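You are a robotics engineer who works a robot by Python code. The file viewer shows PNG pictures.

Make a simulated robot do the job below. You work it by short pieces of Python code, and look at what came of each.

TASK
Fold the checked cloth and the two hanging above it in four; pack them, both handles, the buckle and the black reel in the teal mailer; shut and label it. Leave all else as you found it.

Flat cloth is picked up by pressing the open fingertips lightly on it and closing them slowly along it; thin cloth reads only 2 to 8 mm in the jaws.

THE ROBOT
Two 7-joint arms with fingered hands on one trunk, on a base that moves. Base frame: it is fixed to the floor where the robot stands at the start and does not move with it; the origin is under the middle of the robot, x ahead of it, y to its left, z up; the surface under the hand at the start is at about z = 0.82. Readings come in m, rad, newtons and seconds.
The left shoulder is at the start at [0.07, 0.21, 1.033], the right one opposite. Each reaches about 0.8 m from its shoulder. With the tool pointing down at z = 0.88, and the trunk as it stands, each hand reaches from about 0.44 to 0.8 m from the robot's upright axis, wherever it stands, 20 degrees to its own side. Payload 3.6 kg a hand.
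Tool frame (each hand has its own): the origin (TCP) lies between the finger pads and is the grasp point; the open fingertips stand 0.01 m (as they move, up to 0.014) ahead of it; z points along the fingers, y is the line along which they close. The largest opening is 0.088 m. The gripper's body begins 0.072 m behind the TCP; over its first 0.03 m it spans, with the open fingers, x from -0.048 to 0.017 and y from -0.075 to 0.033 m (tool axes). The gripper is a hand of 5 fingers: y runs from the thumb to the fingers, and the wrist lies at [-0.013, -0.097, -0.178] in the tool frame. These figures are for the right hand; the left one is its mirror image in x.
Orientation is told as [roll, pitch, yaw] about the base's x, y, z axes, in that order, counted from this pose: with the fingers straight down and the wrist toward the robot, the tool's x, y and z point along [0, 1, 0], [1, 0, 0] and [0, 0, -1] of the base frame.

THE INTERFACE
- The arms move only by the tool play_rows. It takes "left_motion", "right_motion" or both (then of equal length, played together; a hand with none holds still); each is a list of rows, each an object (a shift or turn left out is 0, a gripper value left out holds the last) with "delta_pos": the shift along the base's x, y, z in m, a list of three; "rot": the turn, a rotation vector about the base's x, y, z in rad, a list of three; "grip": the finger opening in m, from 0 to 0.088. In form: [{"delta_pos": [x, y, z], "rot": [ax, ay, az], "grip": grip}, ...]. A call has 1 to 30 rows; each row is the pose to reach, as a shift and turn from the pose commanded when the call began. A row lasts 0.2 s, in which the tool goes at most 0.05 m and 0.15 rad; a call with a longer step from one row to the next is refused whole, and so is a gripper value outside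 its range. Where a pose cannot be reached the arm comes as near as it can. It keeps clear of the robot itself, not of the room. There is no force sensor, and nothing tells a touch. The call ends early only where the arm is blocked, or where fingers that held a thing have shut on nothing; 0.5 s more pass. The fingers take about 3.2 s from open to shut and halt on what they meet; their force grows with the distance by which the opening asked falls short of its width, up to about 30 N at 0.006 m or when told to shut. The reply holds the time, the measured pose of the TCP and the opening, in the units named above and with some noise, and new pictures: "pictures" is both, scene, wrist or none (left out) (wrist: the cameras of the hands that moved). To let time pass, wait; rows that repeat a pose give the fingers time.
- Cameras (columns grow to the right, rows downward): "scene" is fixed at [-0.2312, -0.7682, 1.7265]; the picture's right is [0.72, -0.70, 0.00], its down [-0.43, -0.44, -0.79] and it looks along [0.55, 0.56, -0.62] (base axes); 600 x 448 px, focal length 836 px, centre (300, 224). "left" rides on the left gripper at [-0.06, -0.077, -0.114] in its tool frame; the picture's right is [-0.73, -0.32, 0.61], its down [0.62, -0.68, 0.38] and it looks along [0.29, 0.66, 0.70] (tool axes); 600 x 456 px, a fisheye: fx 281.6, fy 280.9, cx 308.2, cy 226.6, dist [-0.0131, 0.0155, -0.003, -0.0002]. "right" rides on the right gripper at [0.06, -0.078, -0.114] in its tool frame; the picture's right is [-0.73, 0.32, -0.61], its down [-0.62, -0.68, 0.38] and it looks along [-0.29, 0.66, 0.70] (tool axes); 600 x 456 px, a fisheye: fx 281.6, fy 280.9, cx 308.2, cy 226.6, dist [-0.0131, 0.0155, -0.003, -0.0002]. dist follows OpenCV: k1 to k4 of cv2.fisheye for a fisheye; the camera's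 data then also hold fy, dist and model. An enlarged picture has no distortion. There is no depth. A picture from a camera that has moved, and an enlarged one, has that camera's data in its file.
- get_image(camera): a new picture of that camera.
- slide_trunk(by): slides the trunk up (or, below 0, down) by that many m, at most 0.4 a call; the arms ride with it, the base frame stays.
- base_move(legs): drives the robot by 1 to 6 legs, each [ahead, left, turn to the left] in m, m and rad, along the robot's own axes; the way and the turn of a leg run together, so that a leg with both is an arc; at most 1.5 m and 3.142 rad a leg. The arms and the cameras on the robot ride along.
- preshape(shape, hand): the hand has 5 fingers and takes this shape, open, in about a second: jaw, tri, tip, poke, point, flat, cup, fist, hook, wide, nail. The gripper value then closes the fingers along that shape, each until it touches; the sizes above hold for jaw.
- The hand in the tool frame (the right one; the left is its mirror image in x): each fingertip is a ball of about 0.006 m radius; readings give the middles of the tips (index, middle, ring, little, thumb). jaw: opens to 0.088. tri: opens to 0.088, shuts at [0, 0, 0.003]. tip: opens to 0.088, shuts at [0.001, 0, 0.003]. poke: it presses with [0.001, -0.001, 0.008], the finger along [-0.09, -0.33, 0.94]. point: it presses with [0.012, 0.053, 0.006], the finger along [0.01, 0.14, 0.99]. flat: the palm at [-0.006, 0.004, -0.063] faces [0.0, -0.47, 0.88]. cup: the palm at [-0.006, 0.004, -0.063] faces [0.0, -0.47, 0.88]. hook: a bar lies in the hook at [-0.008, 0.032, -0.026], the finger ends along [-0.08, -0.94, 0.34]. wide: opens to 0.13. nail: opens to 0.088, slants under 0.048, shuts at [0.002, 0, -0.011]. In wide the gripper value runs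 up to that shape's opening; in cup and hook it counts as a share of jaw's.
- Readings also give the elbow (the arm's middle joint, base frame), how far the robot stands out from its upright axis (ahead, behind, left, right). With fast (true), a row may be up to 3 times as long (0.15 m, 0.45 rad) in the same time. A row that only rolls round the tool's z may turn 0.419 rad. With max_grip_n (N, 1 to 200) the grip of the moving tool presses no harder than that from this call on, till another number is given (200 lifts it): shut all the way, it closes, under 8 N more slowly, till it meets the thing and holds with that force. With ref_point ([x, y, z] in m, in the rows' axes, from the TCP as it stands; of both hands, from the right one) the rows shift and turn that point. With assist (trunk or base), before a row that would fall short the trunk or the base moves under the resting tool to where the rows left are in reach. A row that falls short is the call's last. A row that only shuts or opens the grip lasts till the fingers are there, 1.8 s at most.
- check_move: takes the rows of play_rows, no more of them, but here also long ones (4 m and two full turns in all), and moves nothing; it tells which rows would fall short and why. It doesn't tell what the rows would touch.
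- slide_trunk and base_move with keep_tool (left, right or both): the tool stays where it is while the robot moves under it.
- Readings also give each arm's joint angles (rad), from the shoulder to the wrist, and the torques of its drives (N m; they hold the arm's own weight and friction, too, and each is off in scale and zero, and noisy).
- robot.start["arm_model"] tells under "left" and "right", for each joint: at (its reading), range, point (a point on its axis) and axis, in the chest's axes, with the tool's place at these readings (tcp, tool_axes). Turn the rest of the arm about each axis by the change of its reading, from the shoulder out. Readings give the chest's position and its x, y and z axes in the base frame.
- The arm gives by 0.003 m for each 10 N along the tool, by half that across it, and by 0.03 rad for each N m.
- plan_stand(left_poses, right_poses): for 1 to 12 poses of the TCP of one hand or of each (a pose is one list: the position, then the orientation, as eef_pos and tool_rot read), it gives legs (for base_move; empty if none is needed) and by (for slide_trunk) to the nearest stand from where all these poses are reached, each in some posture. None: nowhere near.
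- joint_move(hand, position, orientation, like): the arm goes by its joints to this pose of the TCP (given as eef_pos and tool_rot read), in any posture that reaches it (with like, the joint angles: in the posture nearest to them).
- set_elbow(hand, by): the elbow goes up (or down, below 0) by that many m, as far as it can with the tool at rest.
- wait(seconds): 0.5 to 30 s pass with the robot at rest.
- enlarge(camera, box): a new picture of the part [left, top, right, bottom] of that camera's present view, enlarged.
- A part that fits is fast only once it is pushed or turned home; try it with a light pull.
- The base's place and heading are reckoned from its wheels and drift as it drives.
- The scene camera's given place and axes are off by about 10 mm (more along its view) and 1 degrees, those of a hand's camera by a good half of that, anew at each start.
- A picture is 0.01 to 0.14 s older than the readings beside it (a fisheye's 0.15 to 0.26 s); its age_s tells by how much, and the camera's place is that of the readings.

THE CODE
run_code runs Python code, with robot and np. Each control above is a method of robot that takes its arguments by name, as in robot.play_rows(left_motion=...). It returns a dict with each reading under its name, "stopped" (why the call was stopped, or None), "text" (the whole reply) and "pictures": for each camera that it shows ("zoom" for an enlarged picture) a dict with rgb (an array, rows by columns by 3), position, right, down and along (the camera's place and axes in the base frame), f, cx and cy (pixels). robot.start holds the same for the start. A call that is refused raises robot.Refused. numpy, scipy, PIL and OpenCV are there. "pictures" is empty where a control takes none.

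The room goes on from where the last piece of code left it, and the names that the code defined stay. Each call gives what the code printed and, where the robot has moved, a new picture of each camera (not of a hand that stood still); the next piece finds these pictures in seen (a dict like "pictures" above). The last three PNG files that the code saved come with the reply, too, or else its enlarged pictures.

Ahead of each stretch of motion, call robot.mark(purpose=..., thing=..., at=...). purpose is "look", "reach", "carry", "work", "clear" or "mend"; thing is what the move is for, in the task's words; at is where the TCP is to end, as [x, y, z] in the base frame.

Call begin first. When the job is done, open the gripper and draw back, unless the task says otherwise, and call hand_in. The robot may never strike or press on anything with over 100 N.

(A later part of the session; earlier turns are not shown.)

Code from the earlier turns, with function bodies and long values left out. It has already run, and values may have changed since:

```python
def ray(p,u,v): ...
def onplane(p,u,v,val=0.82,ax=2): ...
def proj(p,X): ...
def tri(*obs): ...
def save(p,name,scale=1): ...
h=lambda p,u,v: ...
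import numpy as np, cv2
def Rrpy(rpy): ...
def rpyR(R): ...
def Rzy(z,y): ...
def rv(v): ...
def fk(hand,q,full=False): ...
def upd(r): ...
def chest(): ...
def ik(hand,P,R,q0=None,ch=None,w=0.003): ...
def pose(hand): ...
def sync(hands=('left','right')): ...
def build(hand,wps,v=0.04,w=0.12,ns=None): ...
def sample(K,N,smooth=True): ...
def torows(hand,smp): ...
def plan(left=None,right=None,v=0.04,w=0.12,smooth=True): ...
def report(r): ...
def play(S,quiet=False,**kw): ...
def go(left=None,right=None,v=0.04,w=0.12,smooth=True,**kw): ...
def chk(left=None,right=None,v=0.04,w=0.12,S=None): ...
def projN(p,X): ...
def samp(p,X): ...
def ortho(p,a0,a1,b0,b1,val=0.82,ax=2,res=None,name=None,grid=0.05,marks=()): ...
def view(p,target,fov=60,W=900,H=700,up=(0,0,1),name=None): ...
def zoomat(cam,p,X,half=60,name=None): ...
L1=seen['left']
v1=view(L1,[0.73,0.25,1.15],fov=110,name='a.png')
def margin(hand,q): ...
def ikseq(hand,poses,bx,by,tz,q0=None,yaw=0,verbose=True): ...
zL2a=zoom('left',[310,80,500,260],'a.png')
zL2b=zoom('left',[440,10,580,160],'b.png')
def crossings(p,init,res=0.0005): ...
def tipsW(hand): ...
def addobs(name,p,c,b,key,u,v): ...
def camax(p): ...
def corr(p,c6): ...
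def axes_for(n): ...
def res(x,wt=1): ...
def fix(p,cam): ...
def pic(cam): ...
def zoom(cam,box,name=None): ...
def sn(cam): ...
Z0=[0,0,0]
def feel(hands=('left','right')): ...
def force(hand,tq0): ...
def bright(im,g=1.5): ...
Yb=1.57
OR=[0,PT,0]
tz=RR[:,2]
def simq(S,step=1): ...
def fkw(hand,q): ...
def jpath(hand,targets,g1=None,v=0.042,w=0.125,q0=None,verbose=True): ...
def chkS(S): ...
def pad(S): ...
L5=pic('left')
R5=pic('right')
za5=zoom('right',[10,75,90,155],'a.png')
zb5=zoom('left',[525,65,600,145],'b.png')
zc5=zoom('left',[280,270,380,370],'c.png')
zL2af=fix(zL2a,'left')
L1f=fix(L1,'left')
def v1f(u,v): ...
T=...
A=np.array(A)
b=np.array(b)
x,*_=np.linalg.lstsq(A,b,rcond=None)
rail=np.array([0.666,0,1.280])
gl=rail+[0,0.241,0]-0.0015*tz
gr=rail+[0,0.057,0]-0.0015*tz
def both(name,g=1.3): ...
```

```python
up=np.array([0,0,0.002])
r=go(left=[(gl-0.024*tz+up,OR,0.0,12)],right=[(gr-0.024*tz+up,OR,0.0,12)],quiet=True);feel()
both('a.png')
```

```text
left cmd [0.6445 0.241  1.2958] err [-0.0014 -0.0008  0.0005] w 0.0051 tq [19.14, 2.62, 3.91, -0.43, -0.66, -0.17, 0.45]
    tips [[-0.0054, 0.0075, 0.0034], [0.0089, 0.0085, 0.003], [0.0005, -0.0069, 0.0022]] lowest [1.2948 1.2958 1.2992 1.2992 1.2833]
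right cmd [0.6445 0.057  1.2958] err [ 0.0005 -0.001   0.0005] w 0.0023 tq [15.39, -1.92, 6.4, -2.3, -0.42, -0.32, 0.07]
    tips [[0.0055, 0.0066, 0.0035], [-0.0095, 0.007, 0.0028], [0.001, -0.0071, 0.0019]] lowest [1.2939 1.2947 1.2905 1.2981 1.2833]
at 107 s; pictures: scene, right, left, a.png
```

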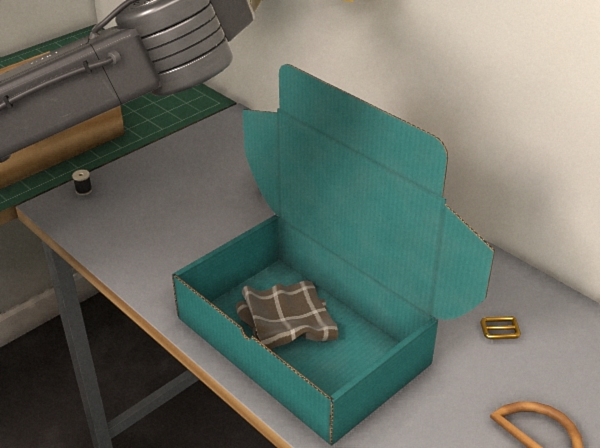

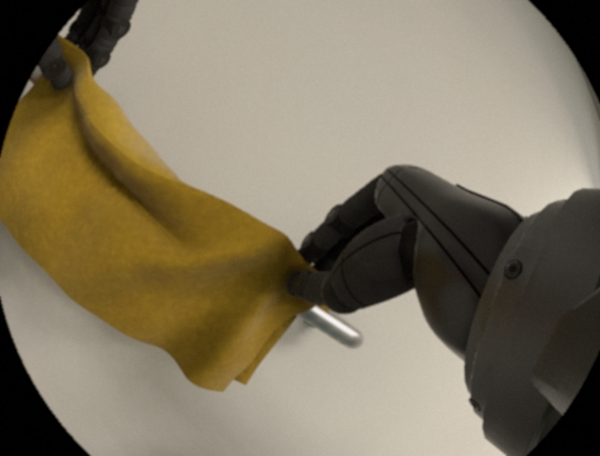

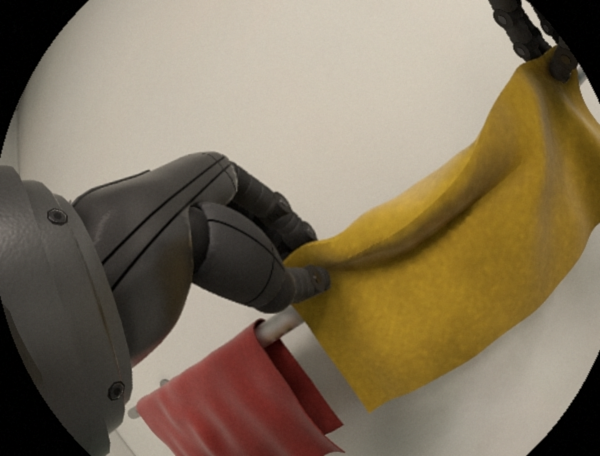

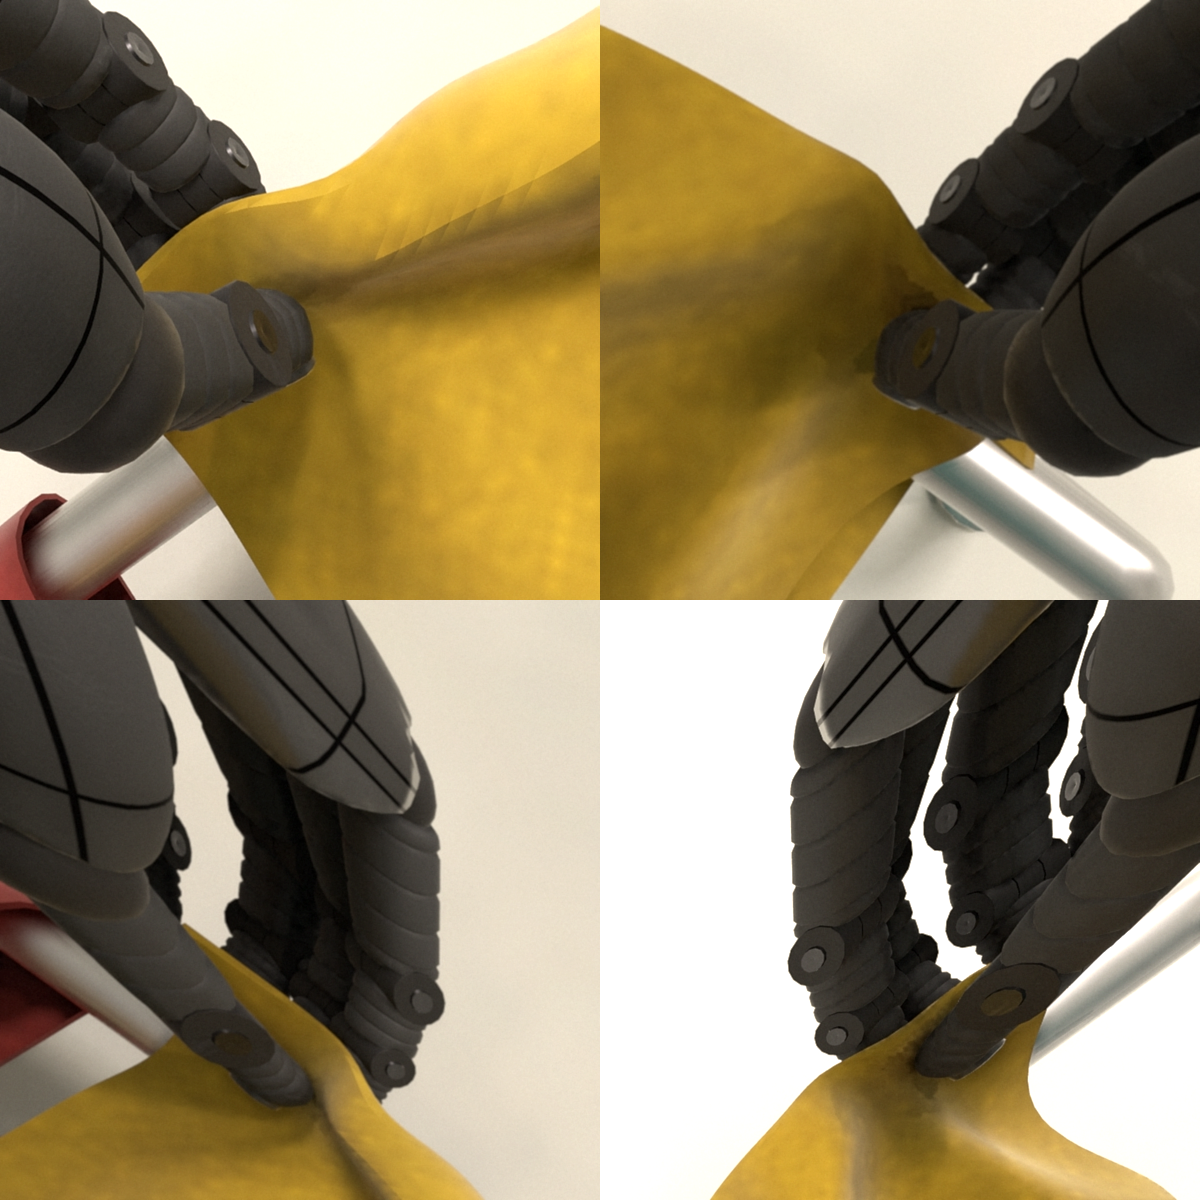

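```python
robot.mark(purpose='carry',thing='the yellow hanging cloth',at=[0.50,0.357,0.98])
wl=[([0.62,0.243,1.325],OR,0,3),([0.565,0.25,1.36],OR,0,4),([0.525,0.30,1.33],[0,-0.85,0],0,4)]
wr=[([0.62,0.055,1.325],OR,0,3),([0.565,0.058,1.36],OR,0,4),([0.525,0.108,1.33],[0,-0.85,0],0,4)]
wl2=[([0.51,0.357,1.22],[0,-0.6,0],0,4),([0.503,0.357,0.99],[0,-0.25,0],0,7)]
wr2=[([0.51,0.165,1.22],[0,-0.6,0],0,4),([0.503,0.165,0.99],[0,-0.25,0],0,7)]
S=plan(wl+wl2,wr+wr2)
if chkS(S):
    play({h_:S[h_][:11] for h_ in S},max_grip_n=12)
    Srest={h_:S[h_][11:] for h_ in S}
```

```text
22 rows; every row is in reach
t=110.0 stopped=None
 left p=[0.5235 0.2997 1.3303] rpy=[-0.009 -0.843  0.007] w=0.0025 err=[-0.0015 -0.0003  0.0003] q=[ 2.19  0.52 -1.93  1.83  0.53 -1.17  1.7 ]
 right p=[0.5257 0.1078 1.33  ] rpy=[-0.002 -0.846  0.   ] w=0.0004 err=[ 0.0007 -0.0002  0.    ] q=[ 2.3   0.63 -2.09  1.88  0.51 -1.03  1.75]
at 110 s; pictures: scene, right, left
```

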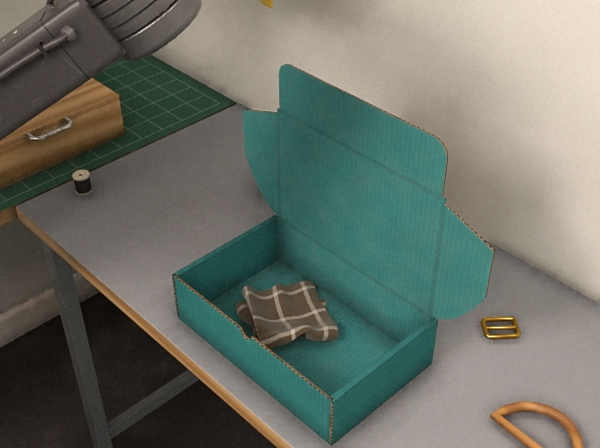

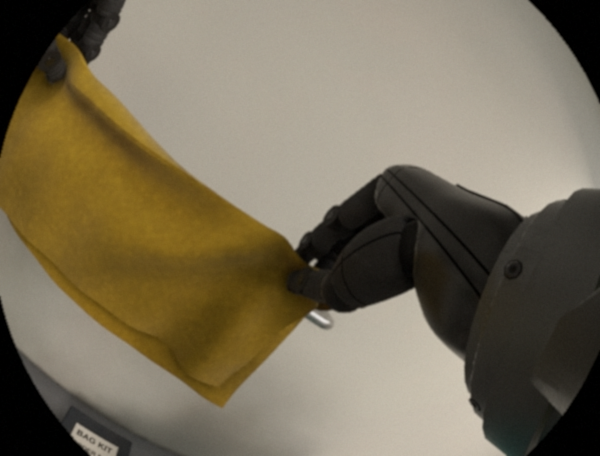

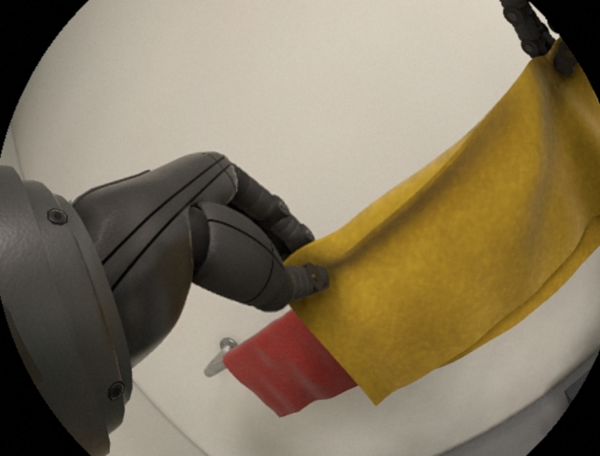

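```python
play(Srest)
save(bright(zoom('scene',[130,80,330,230])['rgb'],1.2),'a.png')
```

```text
t=114.3 stopped=None
 left p=[0.5022 0.3565 0.9901] rpy=[-0.003 -0.248  0.003] w=0.0025 err=[-0.0008 -0.0005  0.0001] q=[ 1.73  0.57 -2.15  1.74  0.55 -0.93  1.75]
 right p=[0.5035 0.1648 0.9897] rpy=[-0.002 -0.253 -0.002] w=0.0004 err=[ 0.0005 -0.0002 -0.0003] q=[ 1.73  0.38 -2.16  1.66  0.61 -0.98  1.82]
at 115 s; pictures: scene, right, left, a.png
```

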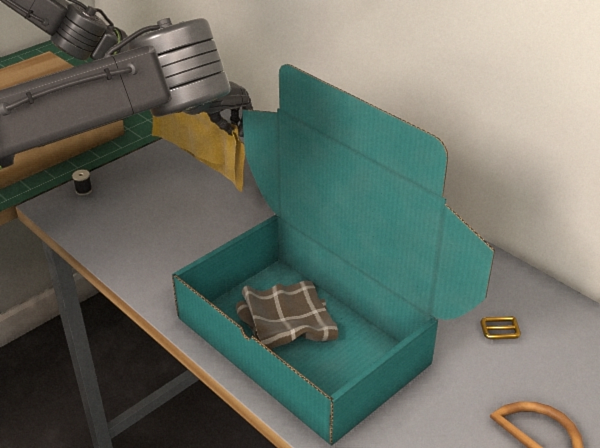

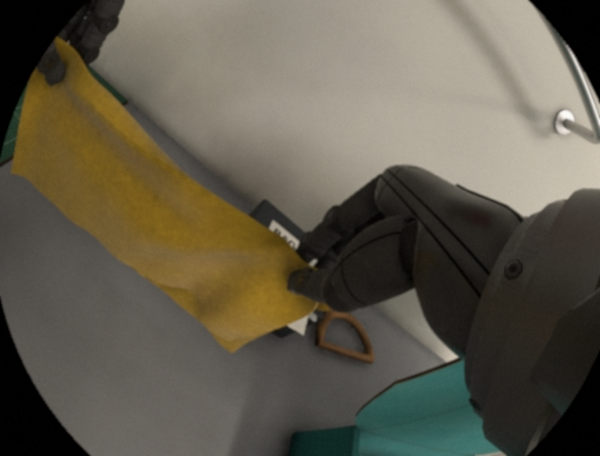

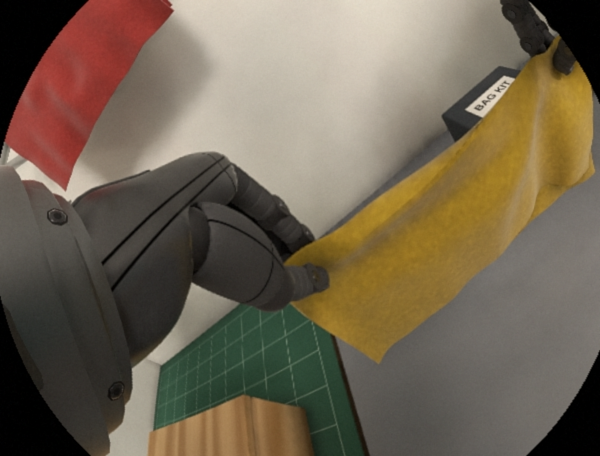

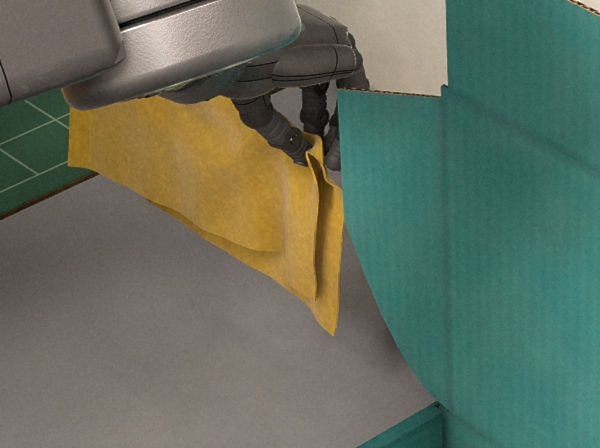

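```python
robot.mark(purpose='work',thing='the yellow hanging cloth',at=[0.372,0.342,0.843])
def lay2(pts,yl,yr):
    return [([x,yl+dy,z],[0,p,0],g,n) for x,dy,z,p,g,n in pts],[([x,yr+dy,z],[0,p,0],g,n) for x,dy,z,p,g,n in pts]
pts=[(0.497,0,0.955,-0.25,0,2),(0.467,-0.004,0.922,-0.25,0,3),(0.428,-0.011,0.884,-0.28,0,3),(0.392,-0.015,0.853,-0.3,0,3),(0.372,-0.015,0.843,-0.3,0,2)]
wl,wr=lay2(pts,0.357,0.165);S=plan(wl,wr)
if chkS(S): play(S)
save(bright(zoom('scene',[70,150,270,300])['rgb'],1.2),'a.png')
save(bright(np.vstack([ortho(pic(c),0.32,0.54,0.07,0.44,val=0.824,grid=0.02) for c in('left','right')]),1.2),'b.png')
```

```text
13 rows; every row is in reach
t=118.3 stopped=None
 left p=[0.3706 0.3408 0.8435] rpy=[-0.004 -0.3    0.003] w=0.0025 err=[-0.0014 -0.0012  0.0005] q=[ 1.27  0.58 -2.17  1.92 -0.03 -1.27  2.08]
 right p=[0.3723 0.1498 0.8433] rpy=[-0.002 -0.297 -0.002] w=0.0004 err=[ 0.0003 -0.0002  0.0003] q=[ 1.32  0.45 -2.22  1.88  0.04 -1.3   2.13]
at 118 s; pictures: scene, right, left, a.png, b.png
```

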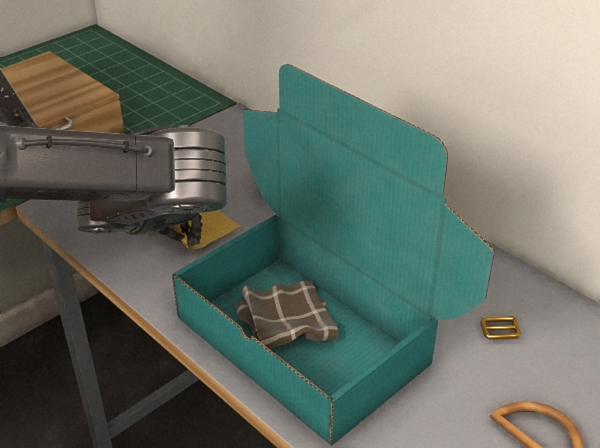

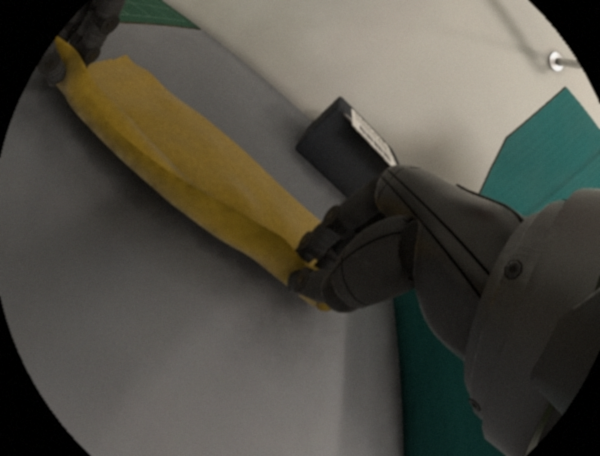

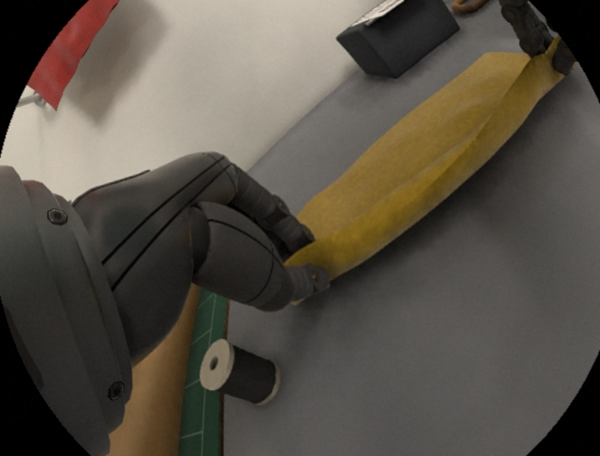

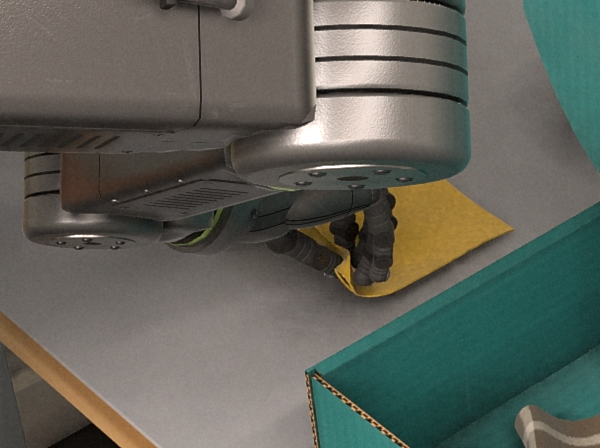

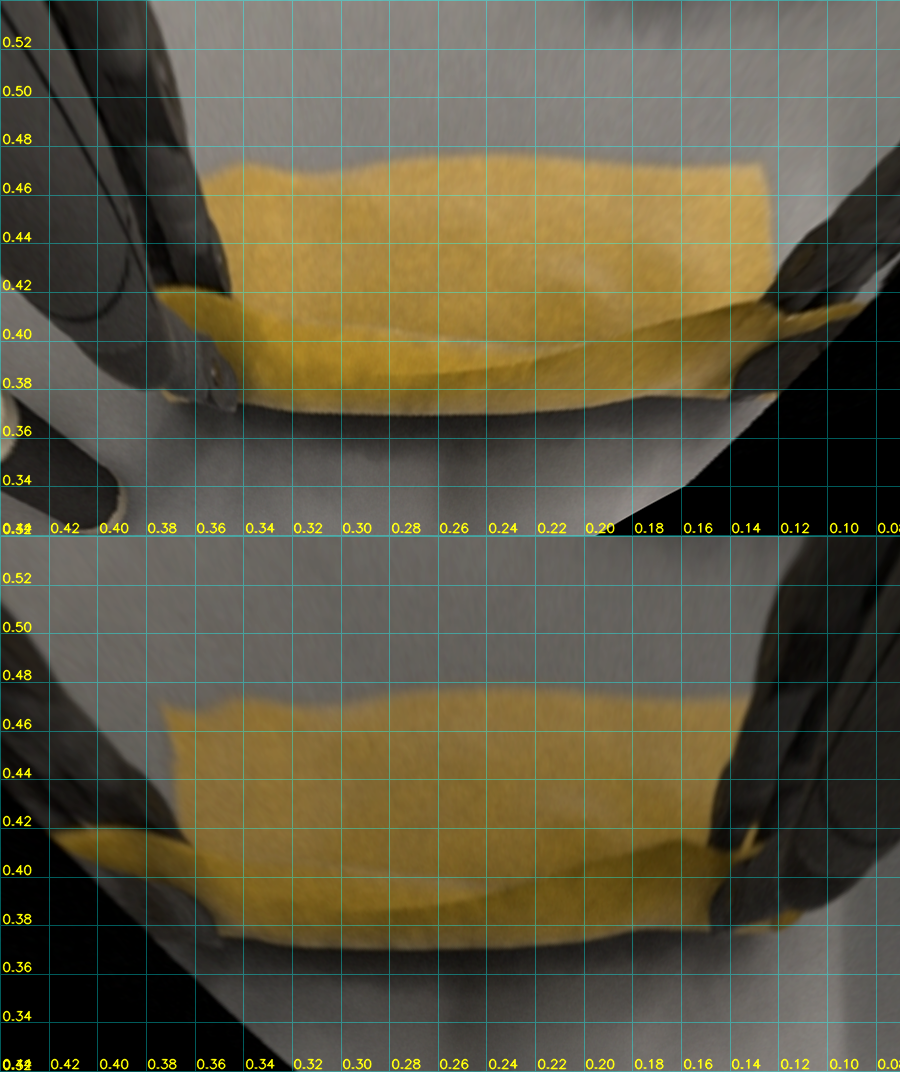

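```python
pts=[(0.343,-0.017,0.843,-0.2,0.028,5),(0.336,-0.018,0.853,-0.15,0.034,2)]
wl,wr=lay2(pts,0.357,0.167)
wl+=[([0.345,0.34,0.895],[0,-0.1,0],0.036,2),([0.40,0.41,0.97],Z0,0.036,3)];wr+=[([0.345,0.15,0.895],[0,-0.1,0.05],0.04,2),([0.385,0.18,0.93],[0,0,0.4],0.047,3)]
S=plan(wl,wr)
if chkS(S):
    robot.mark(purpose='clear',thing='the yellow hanging cloth',at=[0.385,0.18,0.93])
    play(S)
    save(bright(zoom('scene',[70,150,270,300])['rgb'],1.2),'a.png')
    save(bright(np.vstack([ortho(pic(c),0.30,0.52,0.07,0.44,val=0.824,grid=0.02) for c in('left','right')]),1.2),'b.png')
```

```text
12 rows; every row is in reach
t=121.3 stopped=None
 left p=[0.3987 0.4096 0.9704] rpy=[-0.005  0.005  0.003] w=0.0355 err=[-0.0013 -0.0004  0.0004] q=[ 1.71  0.86 -2.1   2.04  0.74 -1.    1.54]
 right p=[0.3859 0.1799 0.9301] rpy=[-0.002  0.002  0.401] w=0.0458 err=[ 0.0009 -0.0001  0.0001] q=[ 1.68  0.5  -2.19  1.91  0.66 -0.8   1.52]
at 121 s; pictures: scene, right, left, a.png, b.png
```

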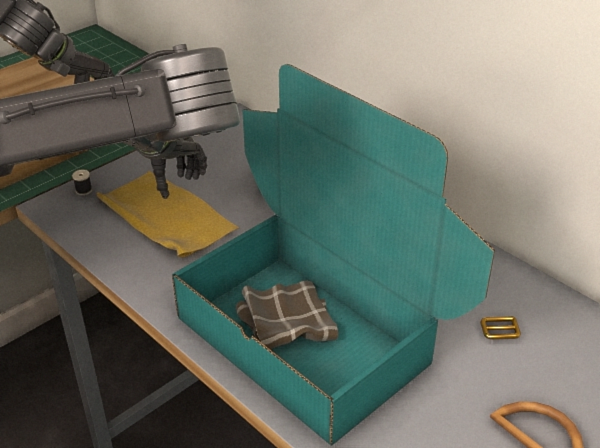

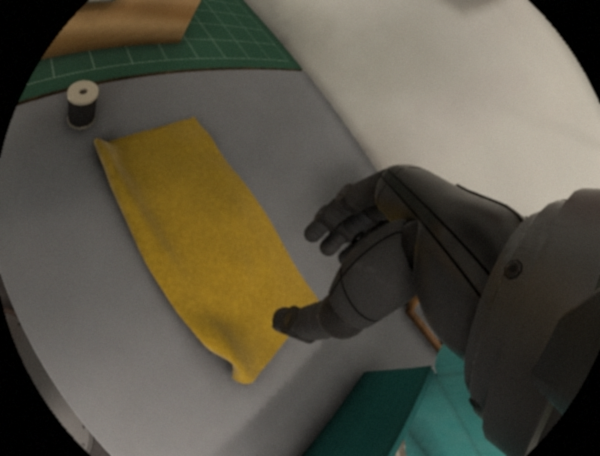

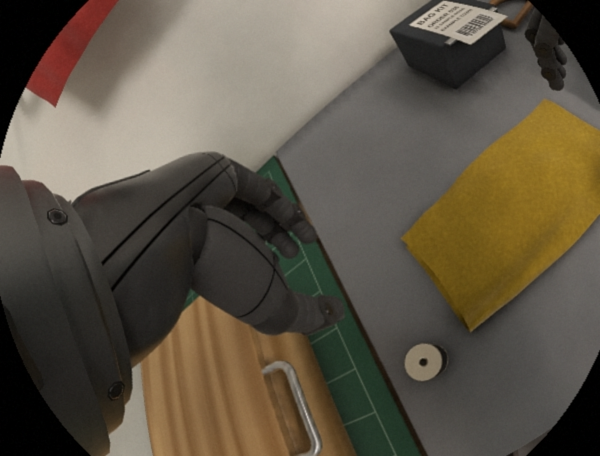

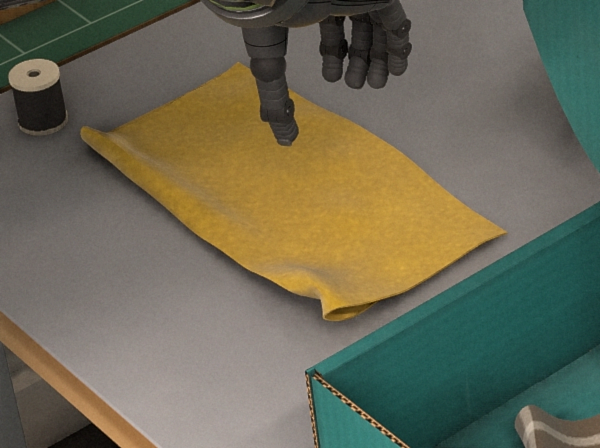

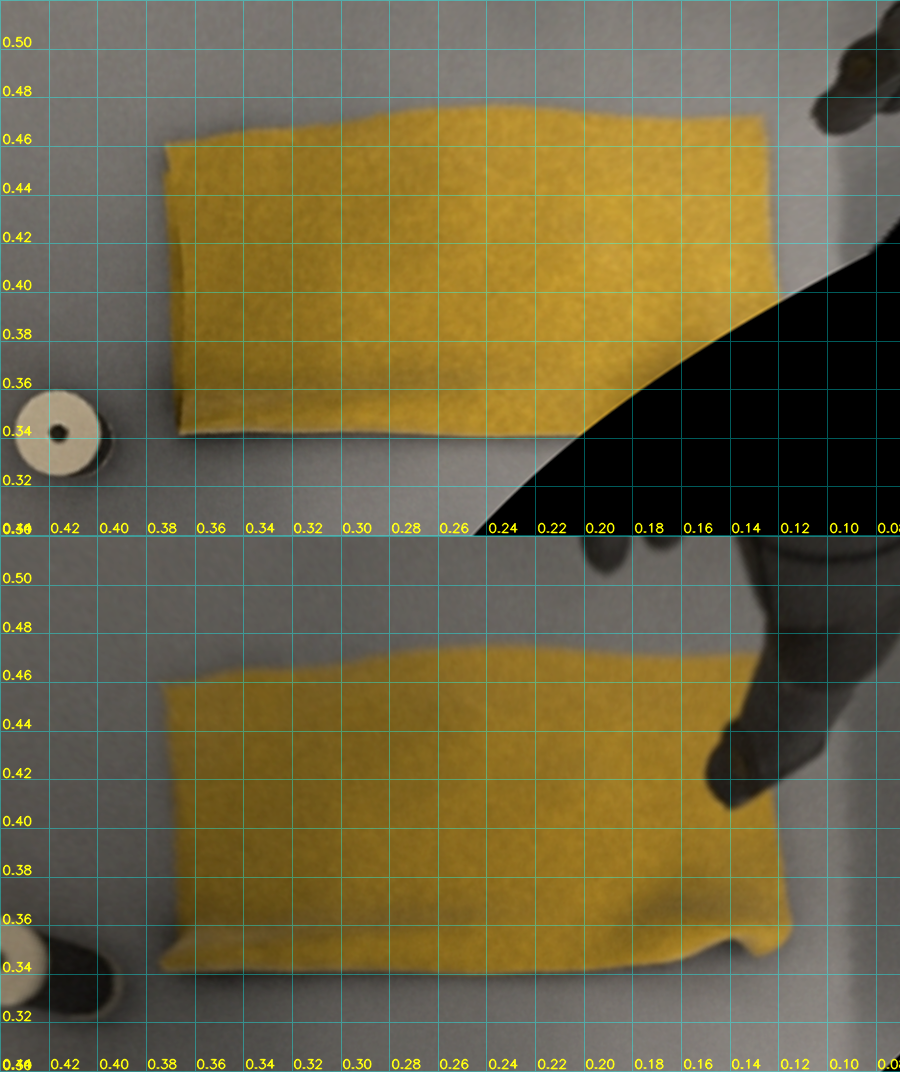

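```python
Y=1.59;O=[0,-0.02,Y];c=np.array([0.393,0.246,0])
wr=[([0.392,0.23,0.905],[0,-0.02,1.1],0.047),(c+[0,0,0.862],O,0.047),(c+[0,0,0.84],O,0.047,2),(c+[0,0,0.828],O,0.047,2)]
S=plan(right=wr)
if chkS(S):
    robot.mark(purpose='reach',thing='the yellow cloth',at=list(c+[0,0,0.828]))
    play(S,max_grip_n=200);feel(['right'])
    robot.mark(purpose='work',thing='the yellow cloth',at=list(c+[0,0,0.975]))
    r=go(right=[(None,None,0.0,10),(None,None,0,2)],quiet=True);feel(['right'])
    save(bright(zoom('scene',[90,160,250,280])['rgb'],1.2),'a.png')
    save(bright(np.vstack([ortho(pic(c_),0.30,0.52,0.07,0.44,val=0.824,grid=0.02) for c_ in('left','right')]),1.2),'b.png')
```

```text
15 rows; every row is in reach
t=124.7 stopped=None
 left p=[0.3977 0.4098 0.9703] rpy=[-0.003  0.004  0.003] w=0.0355 err=[-0.0023 -0.0002  0.0003] q=[ 1.72  0.85 -2.11  2.04  0.74 -1.01  1.54]
 right p=[0.3941 0.2464 0.8304] rpy=[-0.003 -0.021  1.588] w=0.0464 err=[0.0011 0.0004 0.0024] q=[ 1.49  0.15 -2.39  1.16 -0.19  0.45  1.56]
right cmd [0.393 0.246 0.828] err [0.0011 0.0004 0.0024] w 0.0464 tq [12.29, -0.68, 2.71, -0.86, -0.09, -0.07, 0.06]
    tips [[0.0049, 0.0289, 0.0034], [-0.0091, 0.0291, 0.0026], [-0.0003, -0.0307, 0.002]] lowest [0.8216 0.8224 0.8257 0.8341 0.8218]
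right cmd [0.393 0.246 0.828] err [0.0008 0.0006 0.0021] w 0.0091 tq [13.3, 0.19, 2.56, -0.79, -0.15, -0.32, -0.01]
    tips [[0.0049, 0.0129, 0.0031], [-0.0088, 0.011, 0.0032], [0.0031, 0.0022, -0.0015]] lowest [0.8214 0.8212 0.8244 0.8347 0.8257]
at 129 s; pictures: scene, right, a.png, b.png
```

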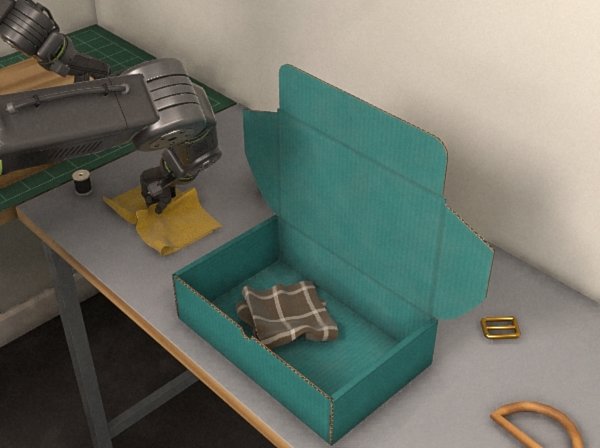

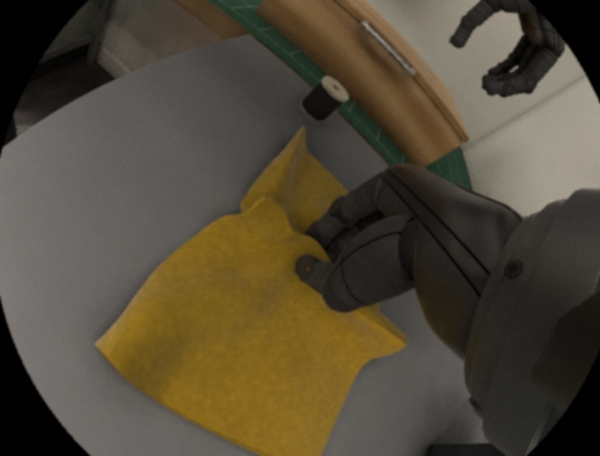

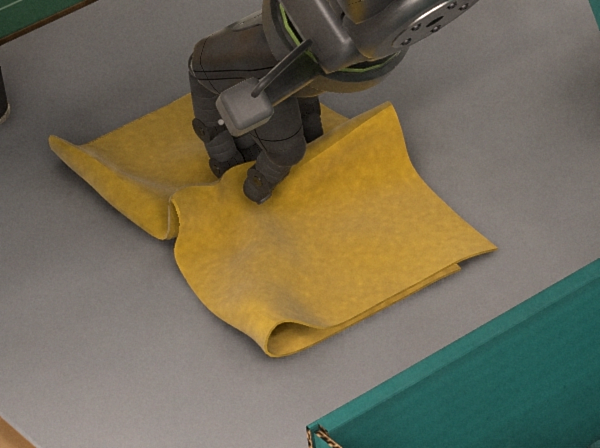

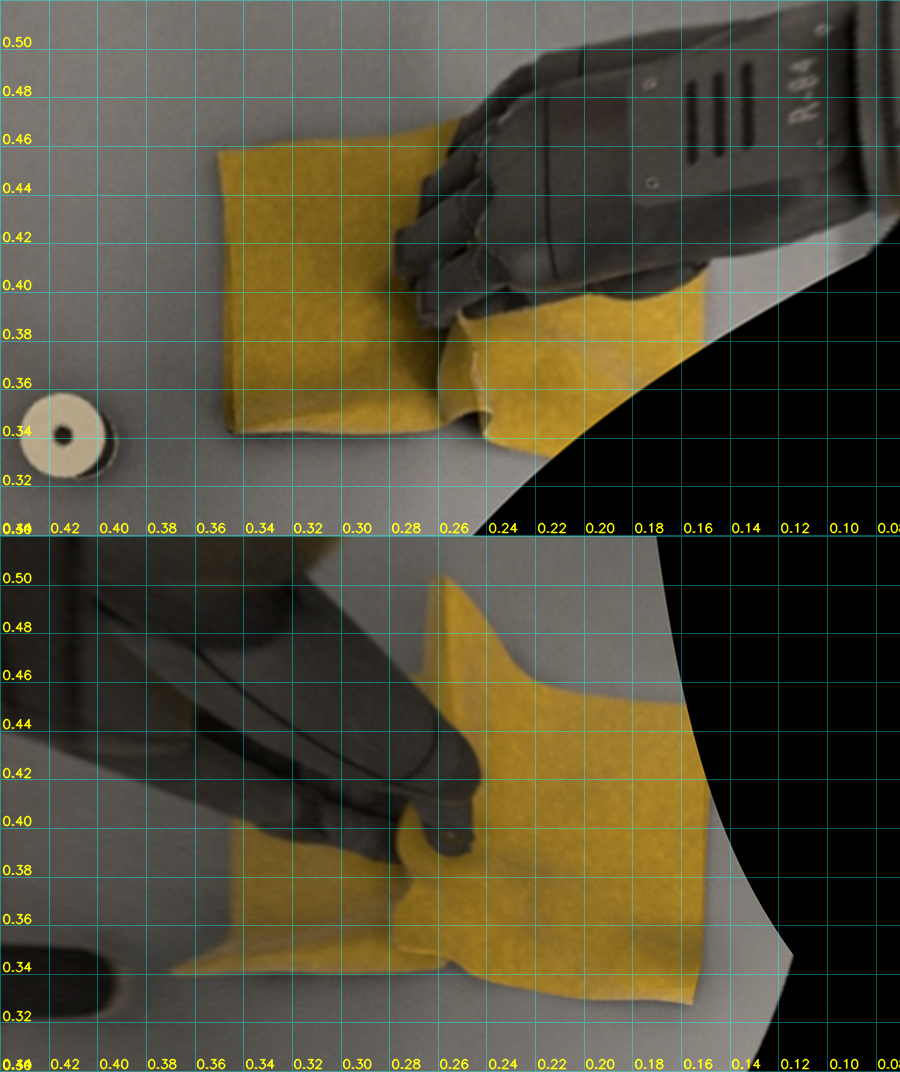

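```python
wr=[(c+[0,0,0.86],[0,0,Y],0,3),([0.378,0.235,0.965],[0,0,Y],0,5),([0.358,0.11,0.972],[0,0,Yb],0,5)]
r=go(right=wr)
save(bright(zoom('scene',[110,140,290,275])['rgb'],1.2),'a.png')
save(bright(zoom('right',[170,170,420,430])['rgb'],1.3),'b.png')
```

```text
t=132.4 stopped=None
 left p=[0.3986 0.4096 0.9696] rpy=[-0.003  0.005  0.003] w=0.0355 err=[-0.0014 -0.0004 -0.0004] q=[ 1.72  0.85 -2.11  2.04  0.74 -1.01  1.55]
 right p=[0.3588 0.1097 0.9722] rpy=[ 0.002 -0.002  1.569] w=0.0046 err=[ 0.0008 -0.0003  0.0002] q=[ 1.85  0.72 -2.3   1.74 -0.71  0.6   1.95]
at 134 s; pictures: scene, right, a.png, b.png
```

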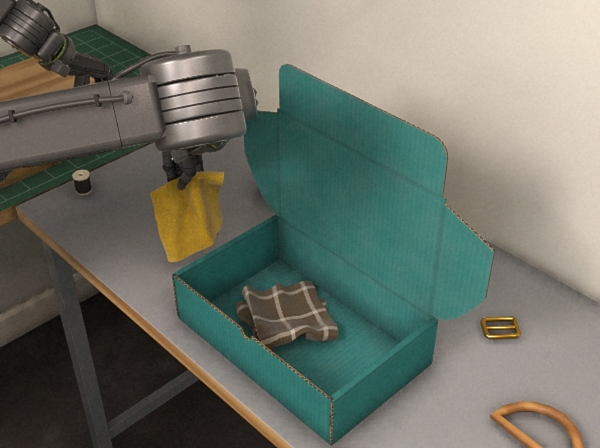

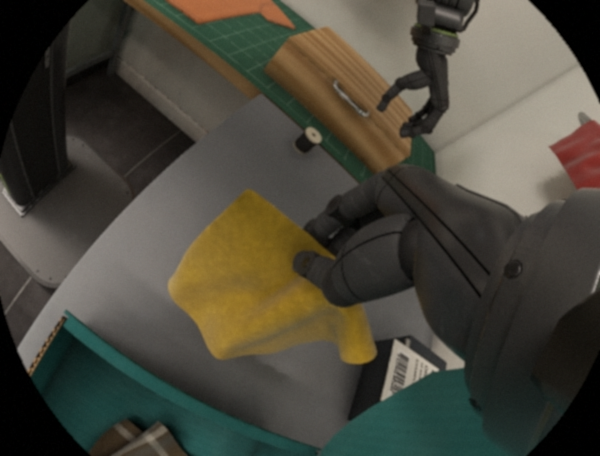

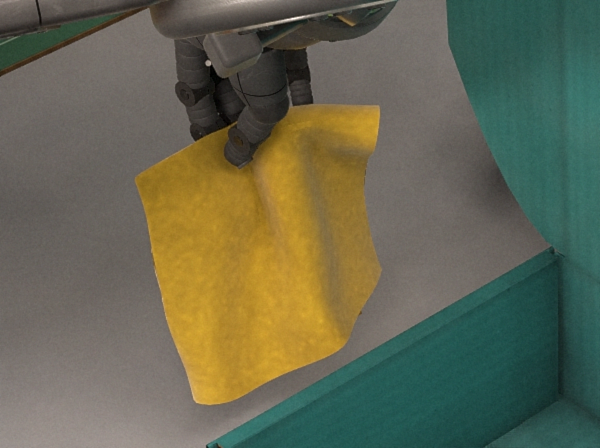

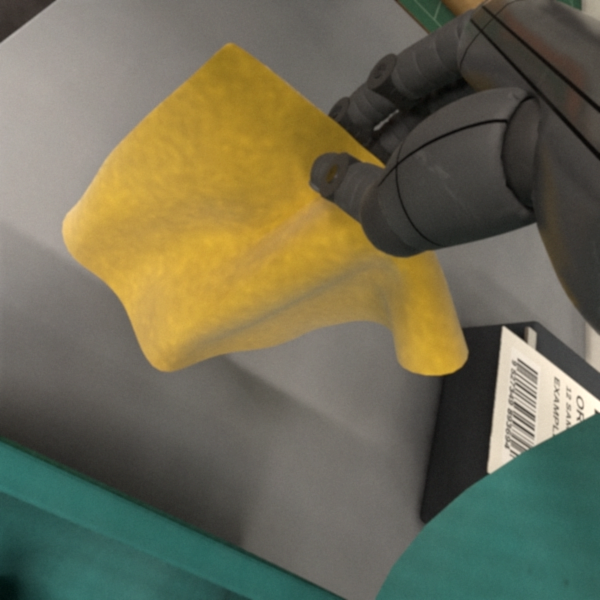

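```python
robot.mark(purpose='carry',thing='the yellow cloth',at=[0.36,-0.125,0.873])
wr=[([0.358,0.055,0.953],[0,-0.08,Yb],0,3),([0.359,0.015,0.938],[0,-0.18,Yb],0,3),([0.36,-0.025,0.925],[0,-0.25,Yb],0,3),([0.36,-0.058,0.903],[0,-0.3,Yb],0,3),([0.36,-0.09,0.884],[0,-0.3,Yb],0,3),([0.36,-0.122,0.873],[0,-0.28,Yb],0,3)]
r=go(right=wr)
save(bright(zoom('scene',[180,220,360,355])['rgb']),'a.png')
save(bright(zoom('right',[170,110,420,370])['rgb'],1.8),'b.png')
```

```text
t=138.4 stopped=None
 left p=[0.3984 0.4084 0.97  ] rpy=[-0.003  0.005  0.003] w=0.0355 err=[-0.0016 -0.0016  0.    ] q=[ 1.72  0.85 -2.11  2.04  0.74 -1.    1.55]
 right p=[ 0.3606 -0.1224  0.8733] rpy=[-0.002 -0.283  1.574] w=0.0046 err=[ 0.0006 -0.0004  0.0003] q=[ 1.23  0.97 -1.92  0.93 -0.34  1.27  1.01]
at 138 s; pictures: scene, right, a.png, b.png
```

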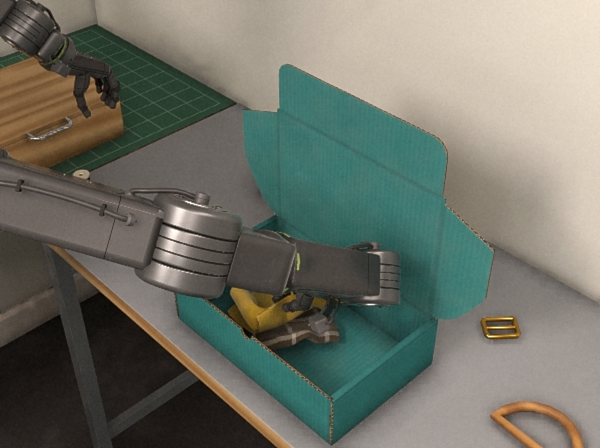

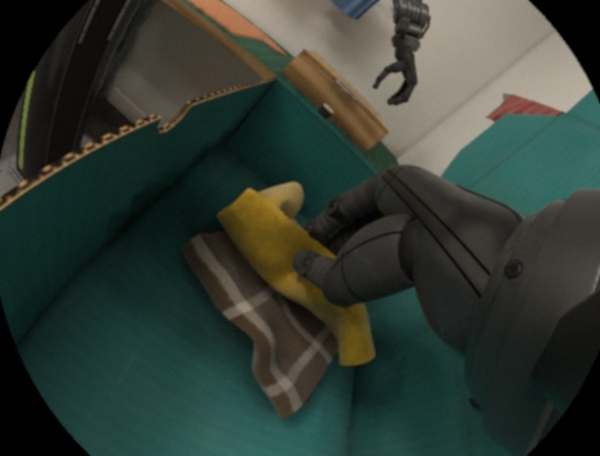

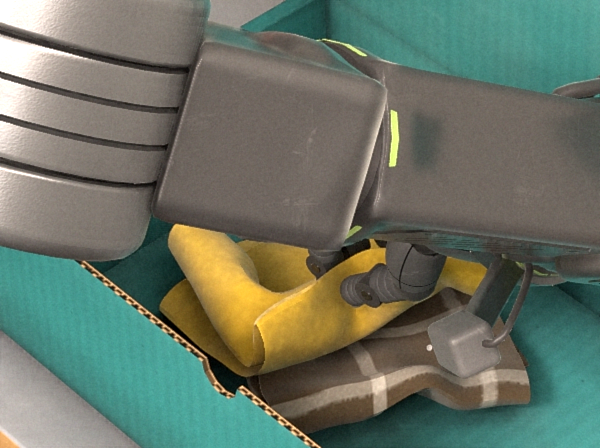

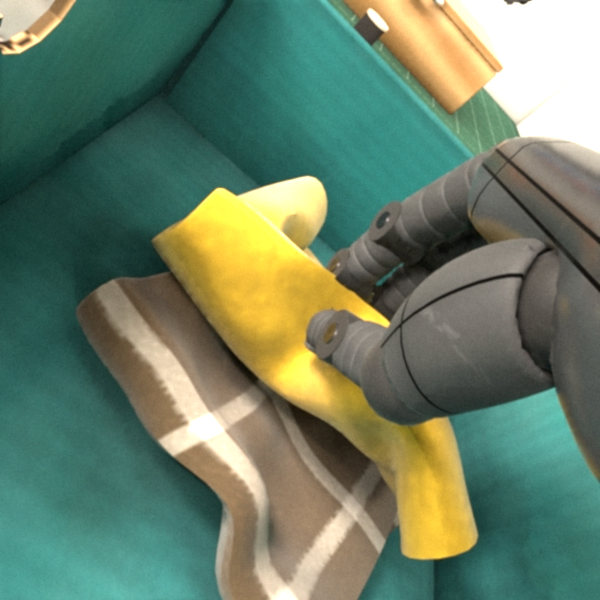

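```python
wr=[([0.36,-0.138,0.869],[0,-0.25,Yb],0,2),([0.36,-0.168,0.868],[0,-0.18,Yb],0.03,5),([0.36,-0.18,0.876],[0,-0.12,Yb],0.036,2)]
r=go(right=wr,quiet=True)
robot.mark(purpose='clear',thing='the yellow cloth',at=[0.35,-0.11,0.99])
r=go(right=[([0.36,-0.175,0.92],[0,-0.08,Yb],0.036,2),([0.35,-0.11,0.99],[0,0,1.3],0.036,4)])
zs1=zoom('scene',[215,255,363,366]);save(bright(zs1['rgb'],1.4),'a.png')
zr1=zoom('right',[145,205,325,410]);save(bright(zr1['rgb'],1.6),'b.png')
```

```text
t=142.4 stopped=None
 left p=[0.3984 0.4085 0.97  ] rpy=[-0.003  0.005  0.004] w=0.0355 err=[-0.0016 -0.0015  0.    ] q=[ 1.72  0.85 -2.11  2.04  0.74 -1.    1.55]
 right p=[ 0.3501 -0.1098  0.9905] rpy=[-0.007 -0.004  1.297] w=0.0329 err=[0.0001 0.0002 0.0005] q=[ 1.78  1.28 -2.11  1.63 -0.87  0.94  1.84]
at 142 s; pictures: scene, right, a.png, b.png
```

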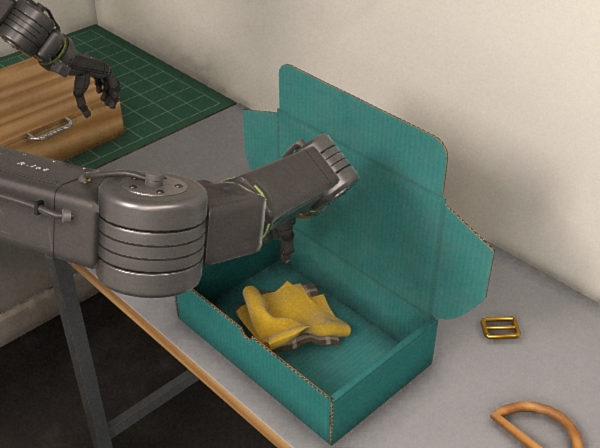

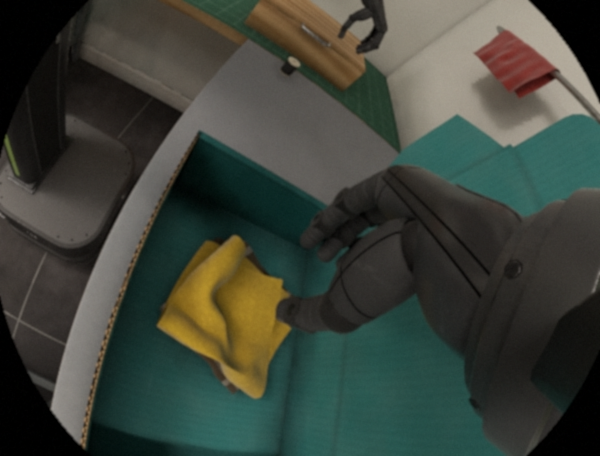

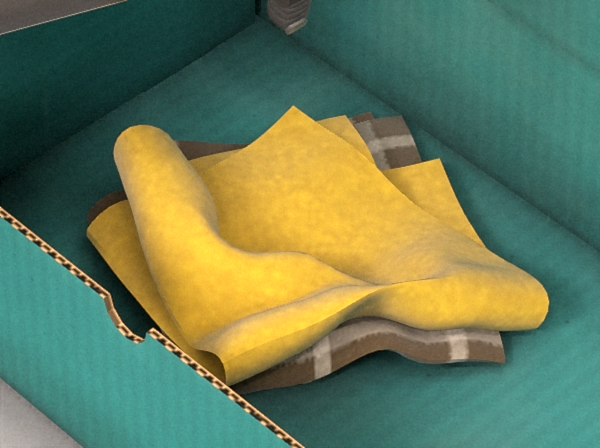

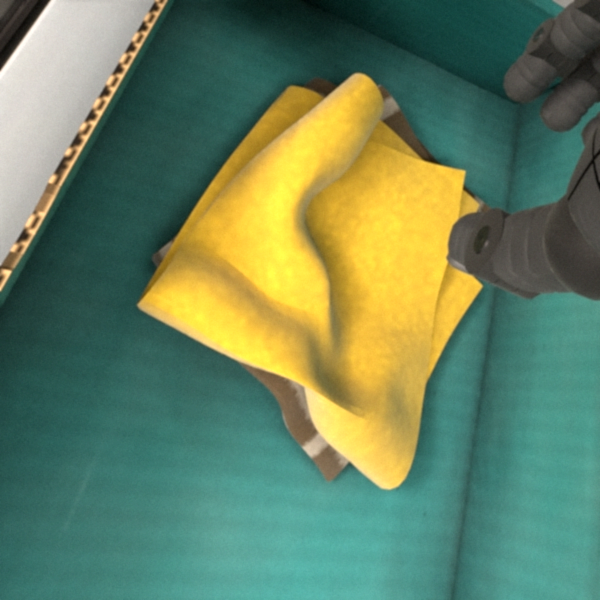

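```python
for n,a,b in [('top corner',(293,106),(465,170)),('low corner',(440,158),(483,286)),('roll end',(143,128),(362,75)),('lowL',(88,232),(289,87)),('fold end',(547,305),(392,488)),('centre',(226,384),(138,305))]:
    print(n,tri((zs1,*a),(zr1,*b)))
save(bright(ortho(zr1,0.25,0.48,-0.24,0.03,val=0.845,grid=0.02),1.6),'c.png')
```

```text
top corner (array([ 0.4247, -0.0466,  0.8389]), [0.0018, 0.0018])
low corner (array([ 0.4557, -0.0977,  0.8258]), [0.0015, 0.0015])
roll end (array([ 0.341 , -0.0517,  0.8865]), [0.0055, 0.0055])
lowL (array([ 0.3231, -0.0429,  0.838 ]), [0.0025, 0.0025])
fold end (array([ 0.4202, -0.1881,  0.8364]), [0.0022, 0.0022])
centre (array([ 0.3007, -0.1459,  0.851 ]), [0.0022, 0.0022])
at 142 s; pictures: c.png
```

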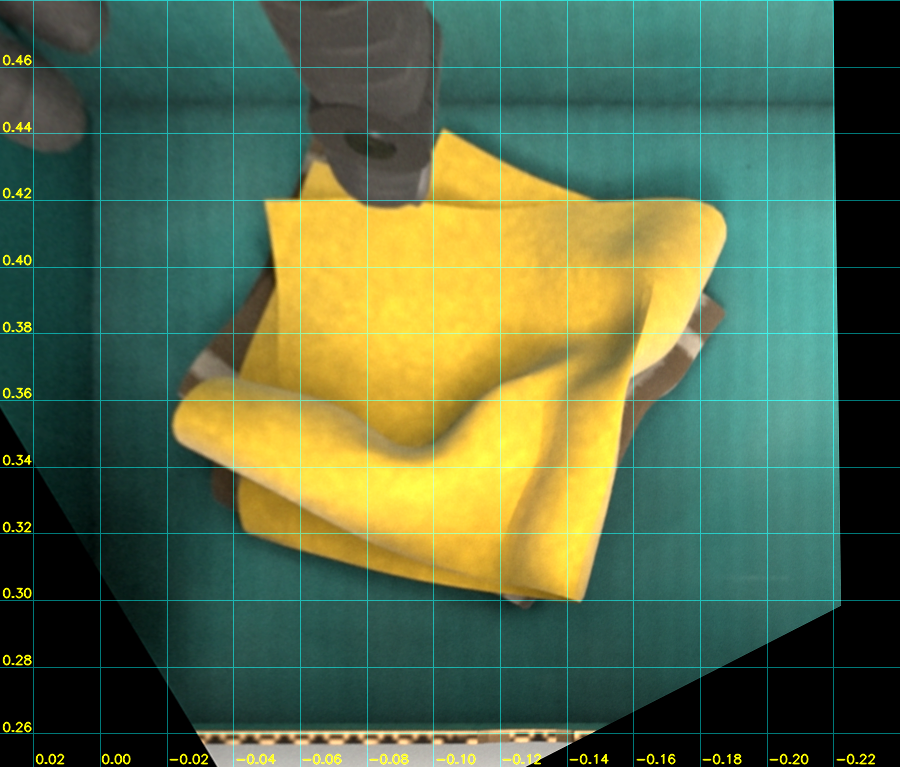

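```python
Rs=rv([0,-0.18,0])@Rrpy([0,0,1.52])
wr=[([0.385,-0.092,0.89],Rs,0.03,3),([0.392,-0.09,0.8425],Rs,0.03,3),([0.416,-0.107,0.8425],Rs,0.03,5)]
S=plan(right=wr+[([0.414,-0.107,0.875],Rs,0.03,2),([0.35,-0.10,0.99],[0,0,1.3],0.036,4)],smooth=False)
if chkS(S):
    robot.mark(purpose='work',thing='the yellow cloth',at=[0.416,-0.107,0.8425])
    play({'right':S['right'][:11]});feel(['right'])
    Srest={'right':S['right'][11:]}
    save(bright(zoom('scene',[215,255,363,366])['rgb'],1.4),'a.png');save(bright(zoom('right',[170,130,420,390])['rgb'],1.6),'b.png')
```

```text
17 rows; every row is in reach
t=145.1 stopped=None
 left p=[0.3983 0.4087 0.97  ] rpy=[-0.003  0.005  0.004] w=0.0355 err=[-0.0017 -0.0013  0.    ] q=[ 1.72  0.85 -2.11  2.04  0.74 -1.    1.55]
 right p=[ 0.4165 -0.1071  0.8426] rpy=[-0.18  -0.01   1.524] w=0.0295 err=[ 0.0005 -0.0001  0.0001] q=[ 1.26  0.91 -1.92  1.05 -0.58  0.87  1.14]
right cmd [ 0.416  -0.107   0.8425] err [ 0.0005 -0.0001  0.0001] w 0.0295 tq [12.1, 2.09, 4.81, -0.74, 0.36, 0.0, 0.05]
    tips [[0.0052, 0.021, 0.0033], [-0.0088, 0.0206, 0.0035], [-0.0008, -0.0217, 0.0036]] lowest [0.8326 0.8349 0.8413 0.8526 0.833 ]
at 145 s; pictures: scene, right, a.png, b.png
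```

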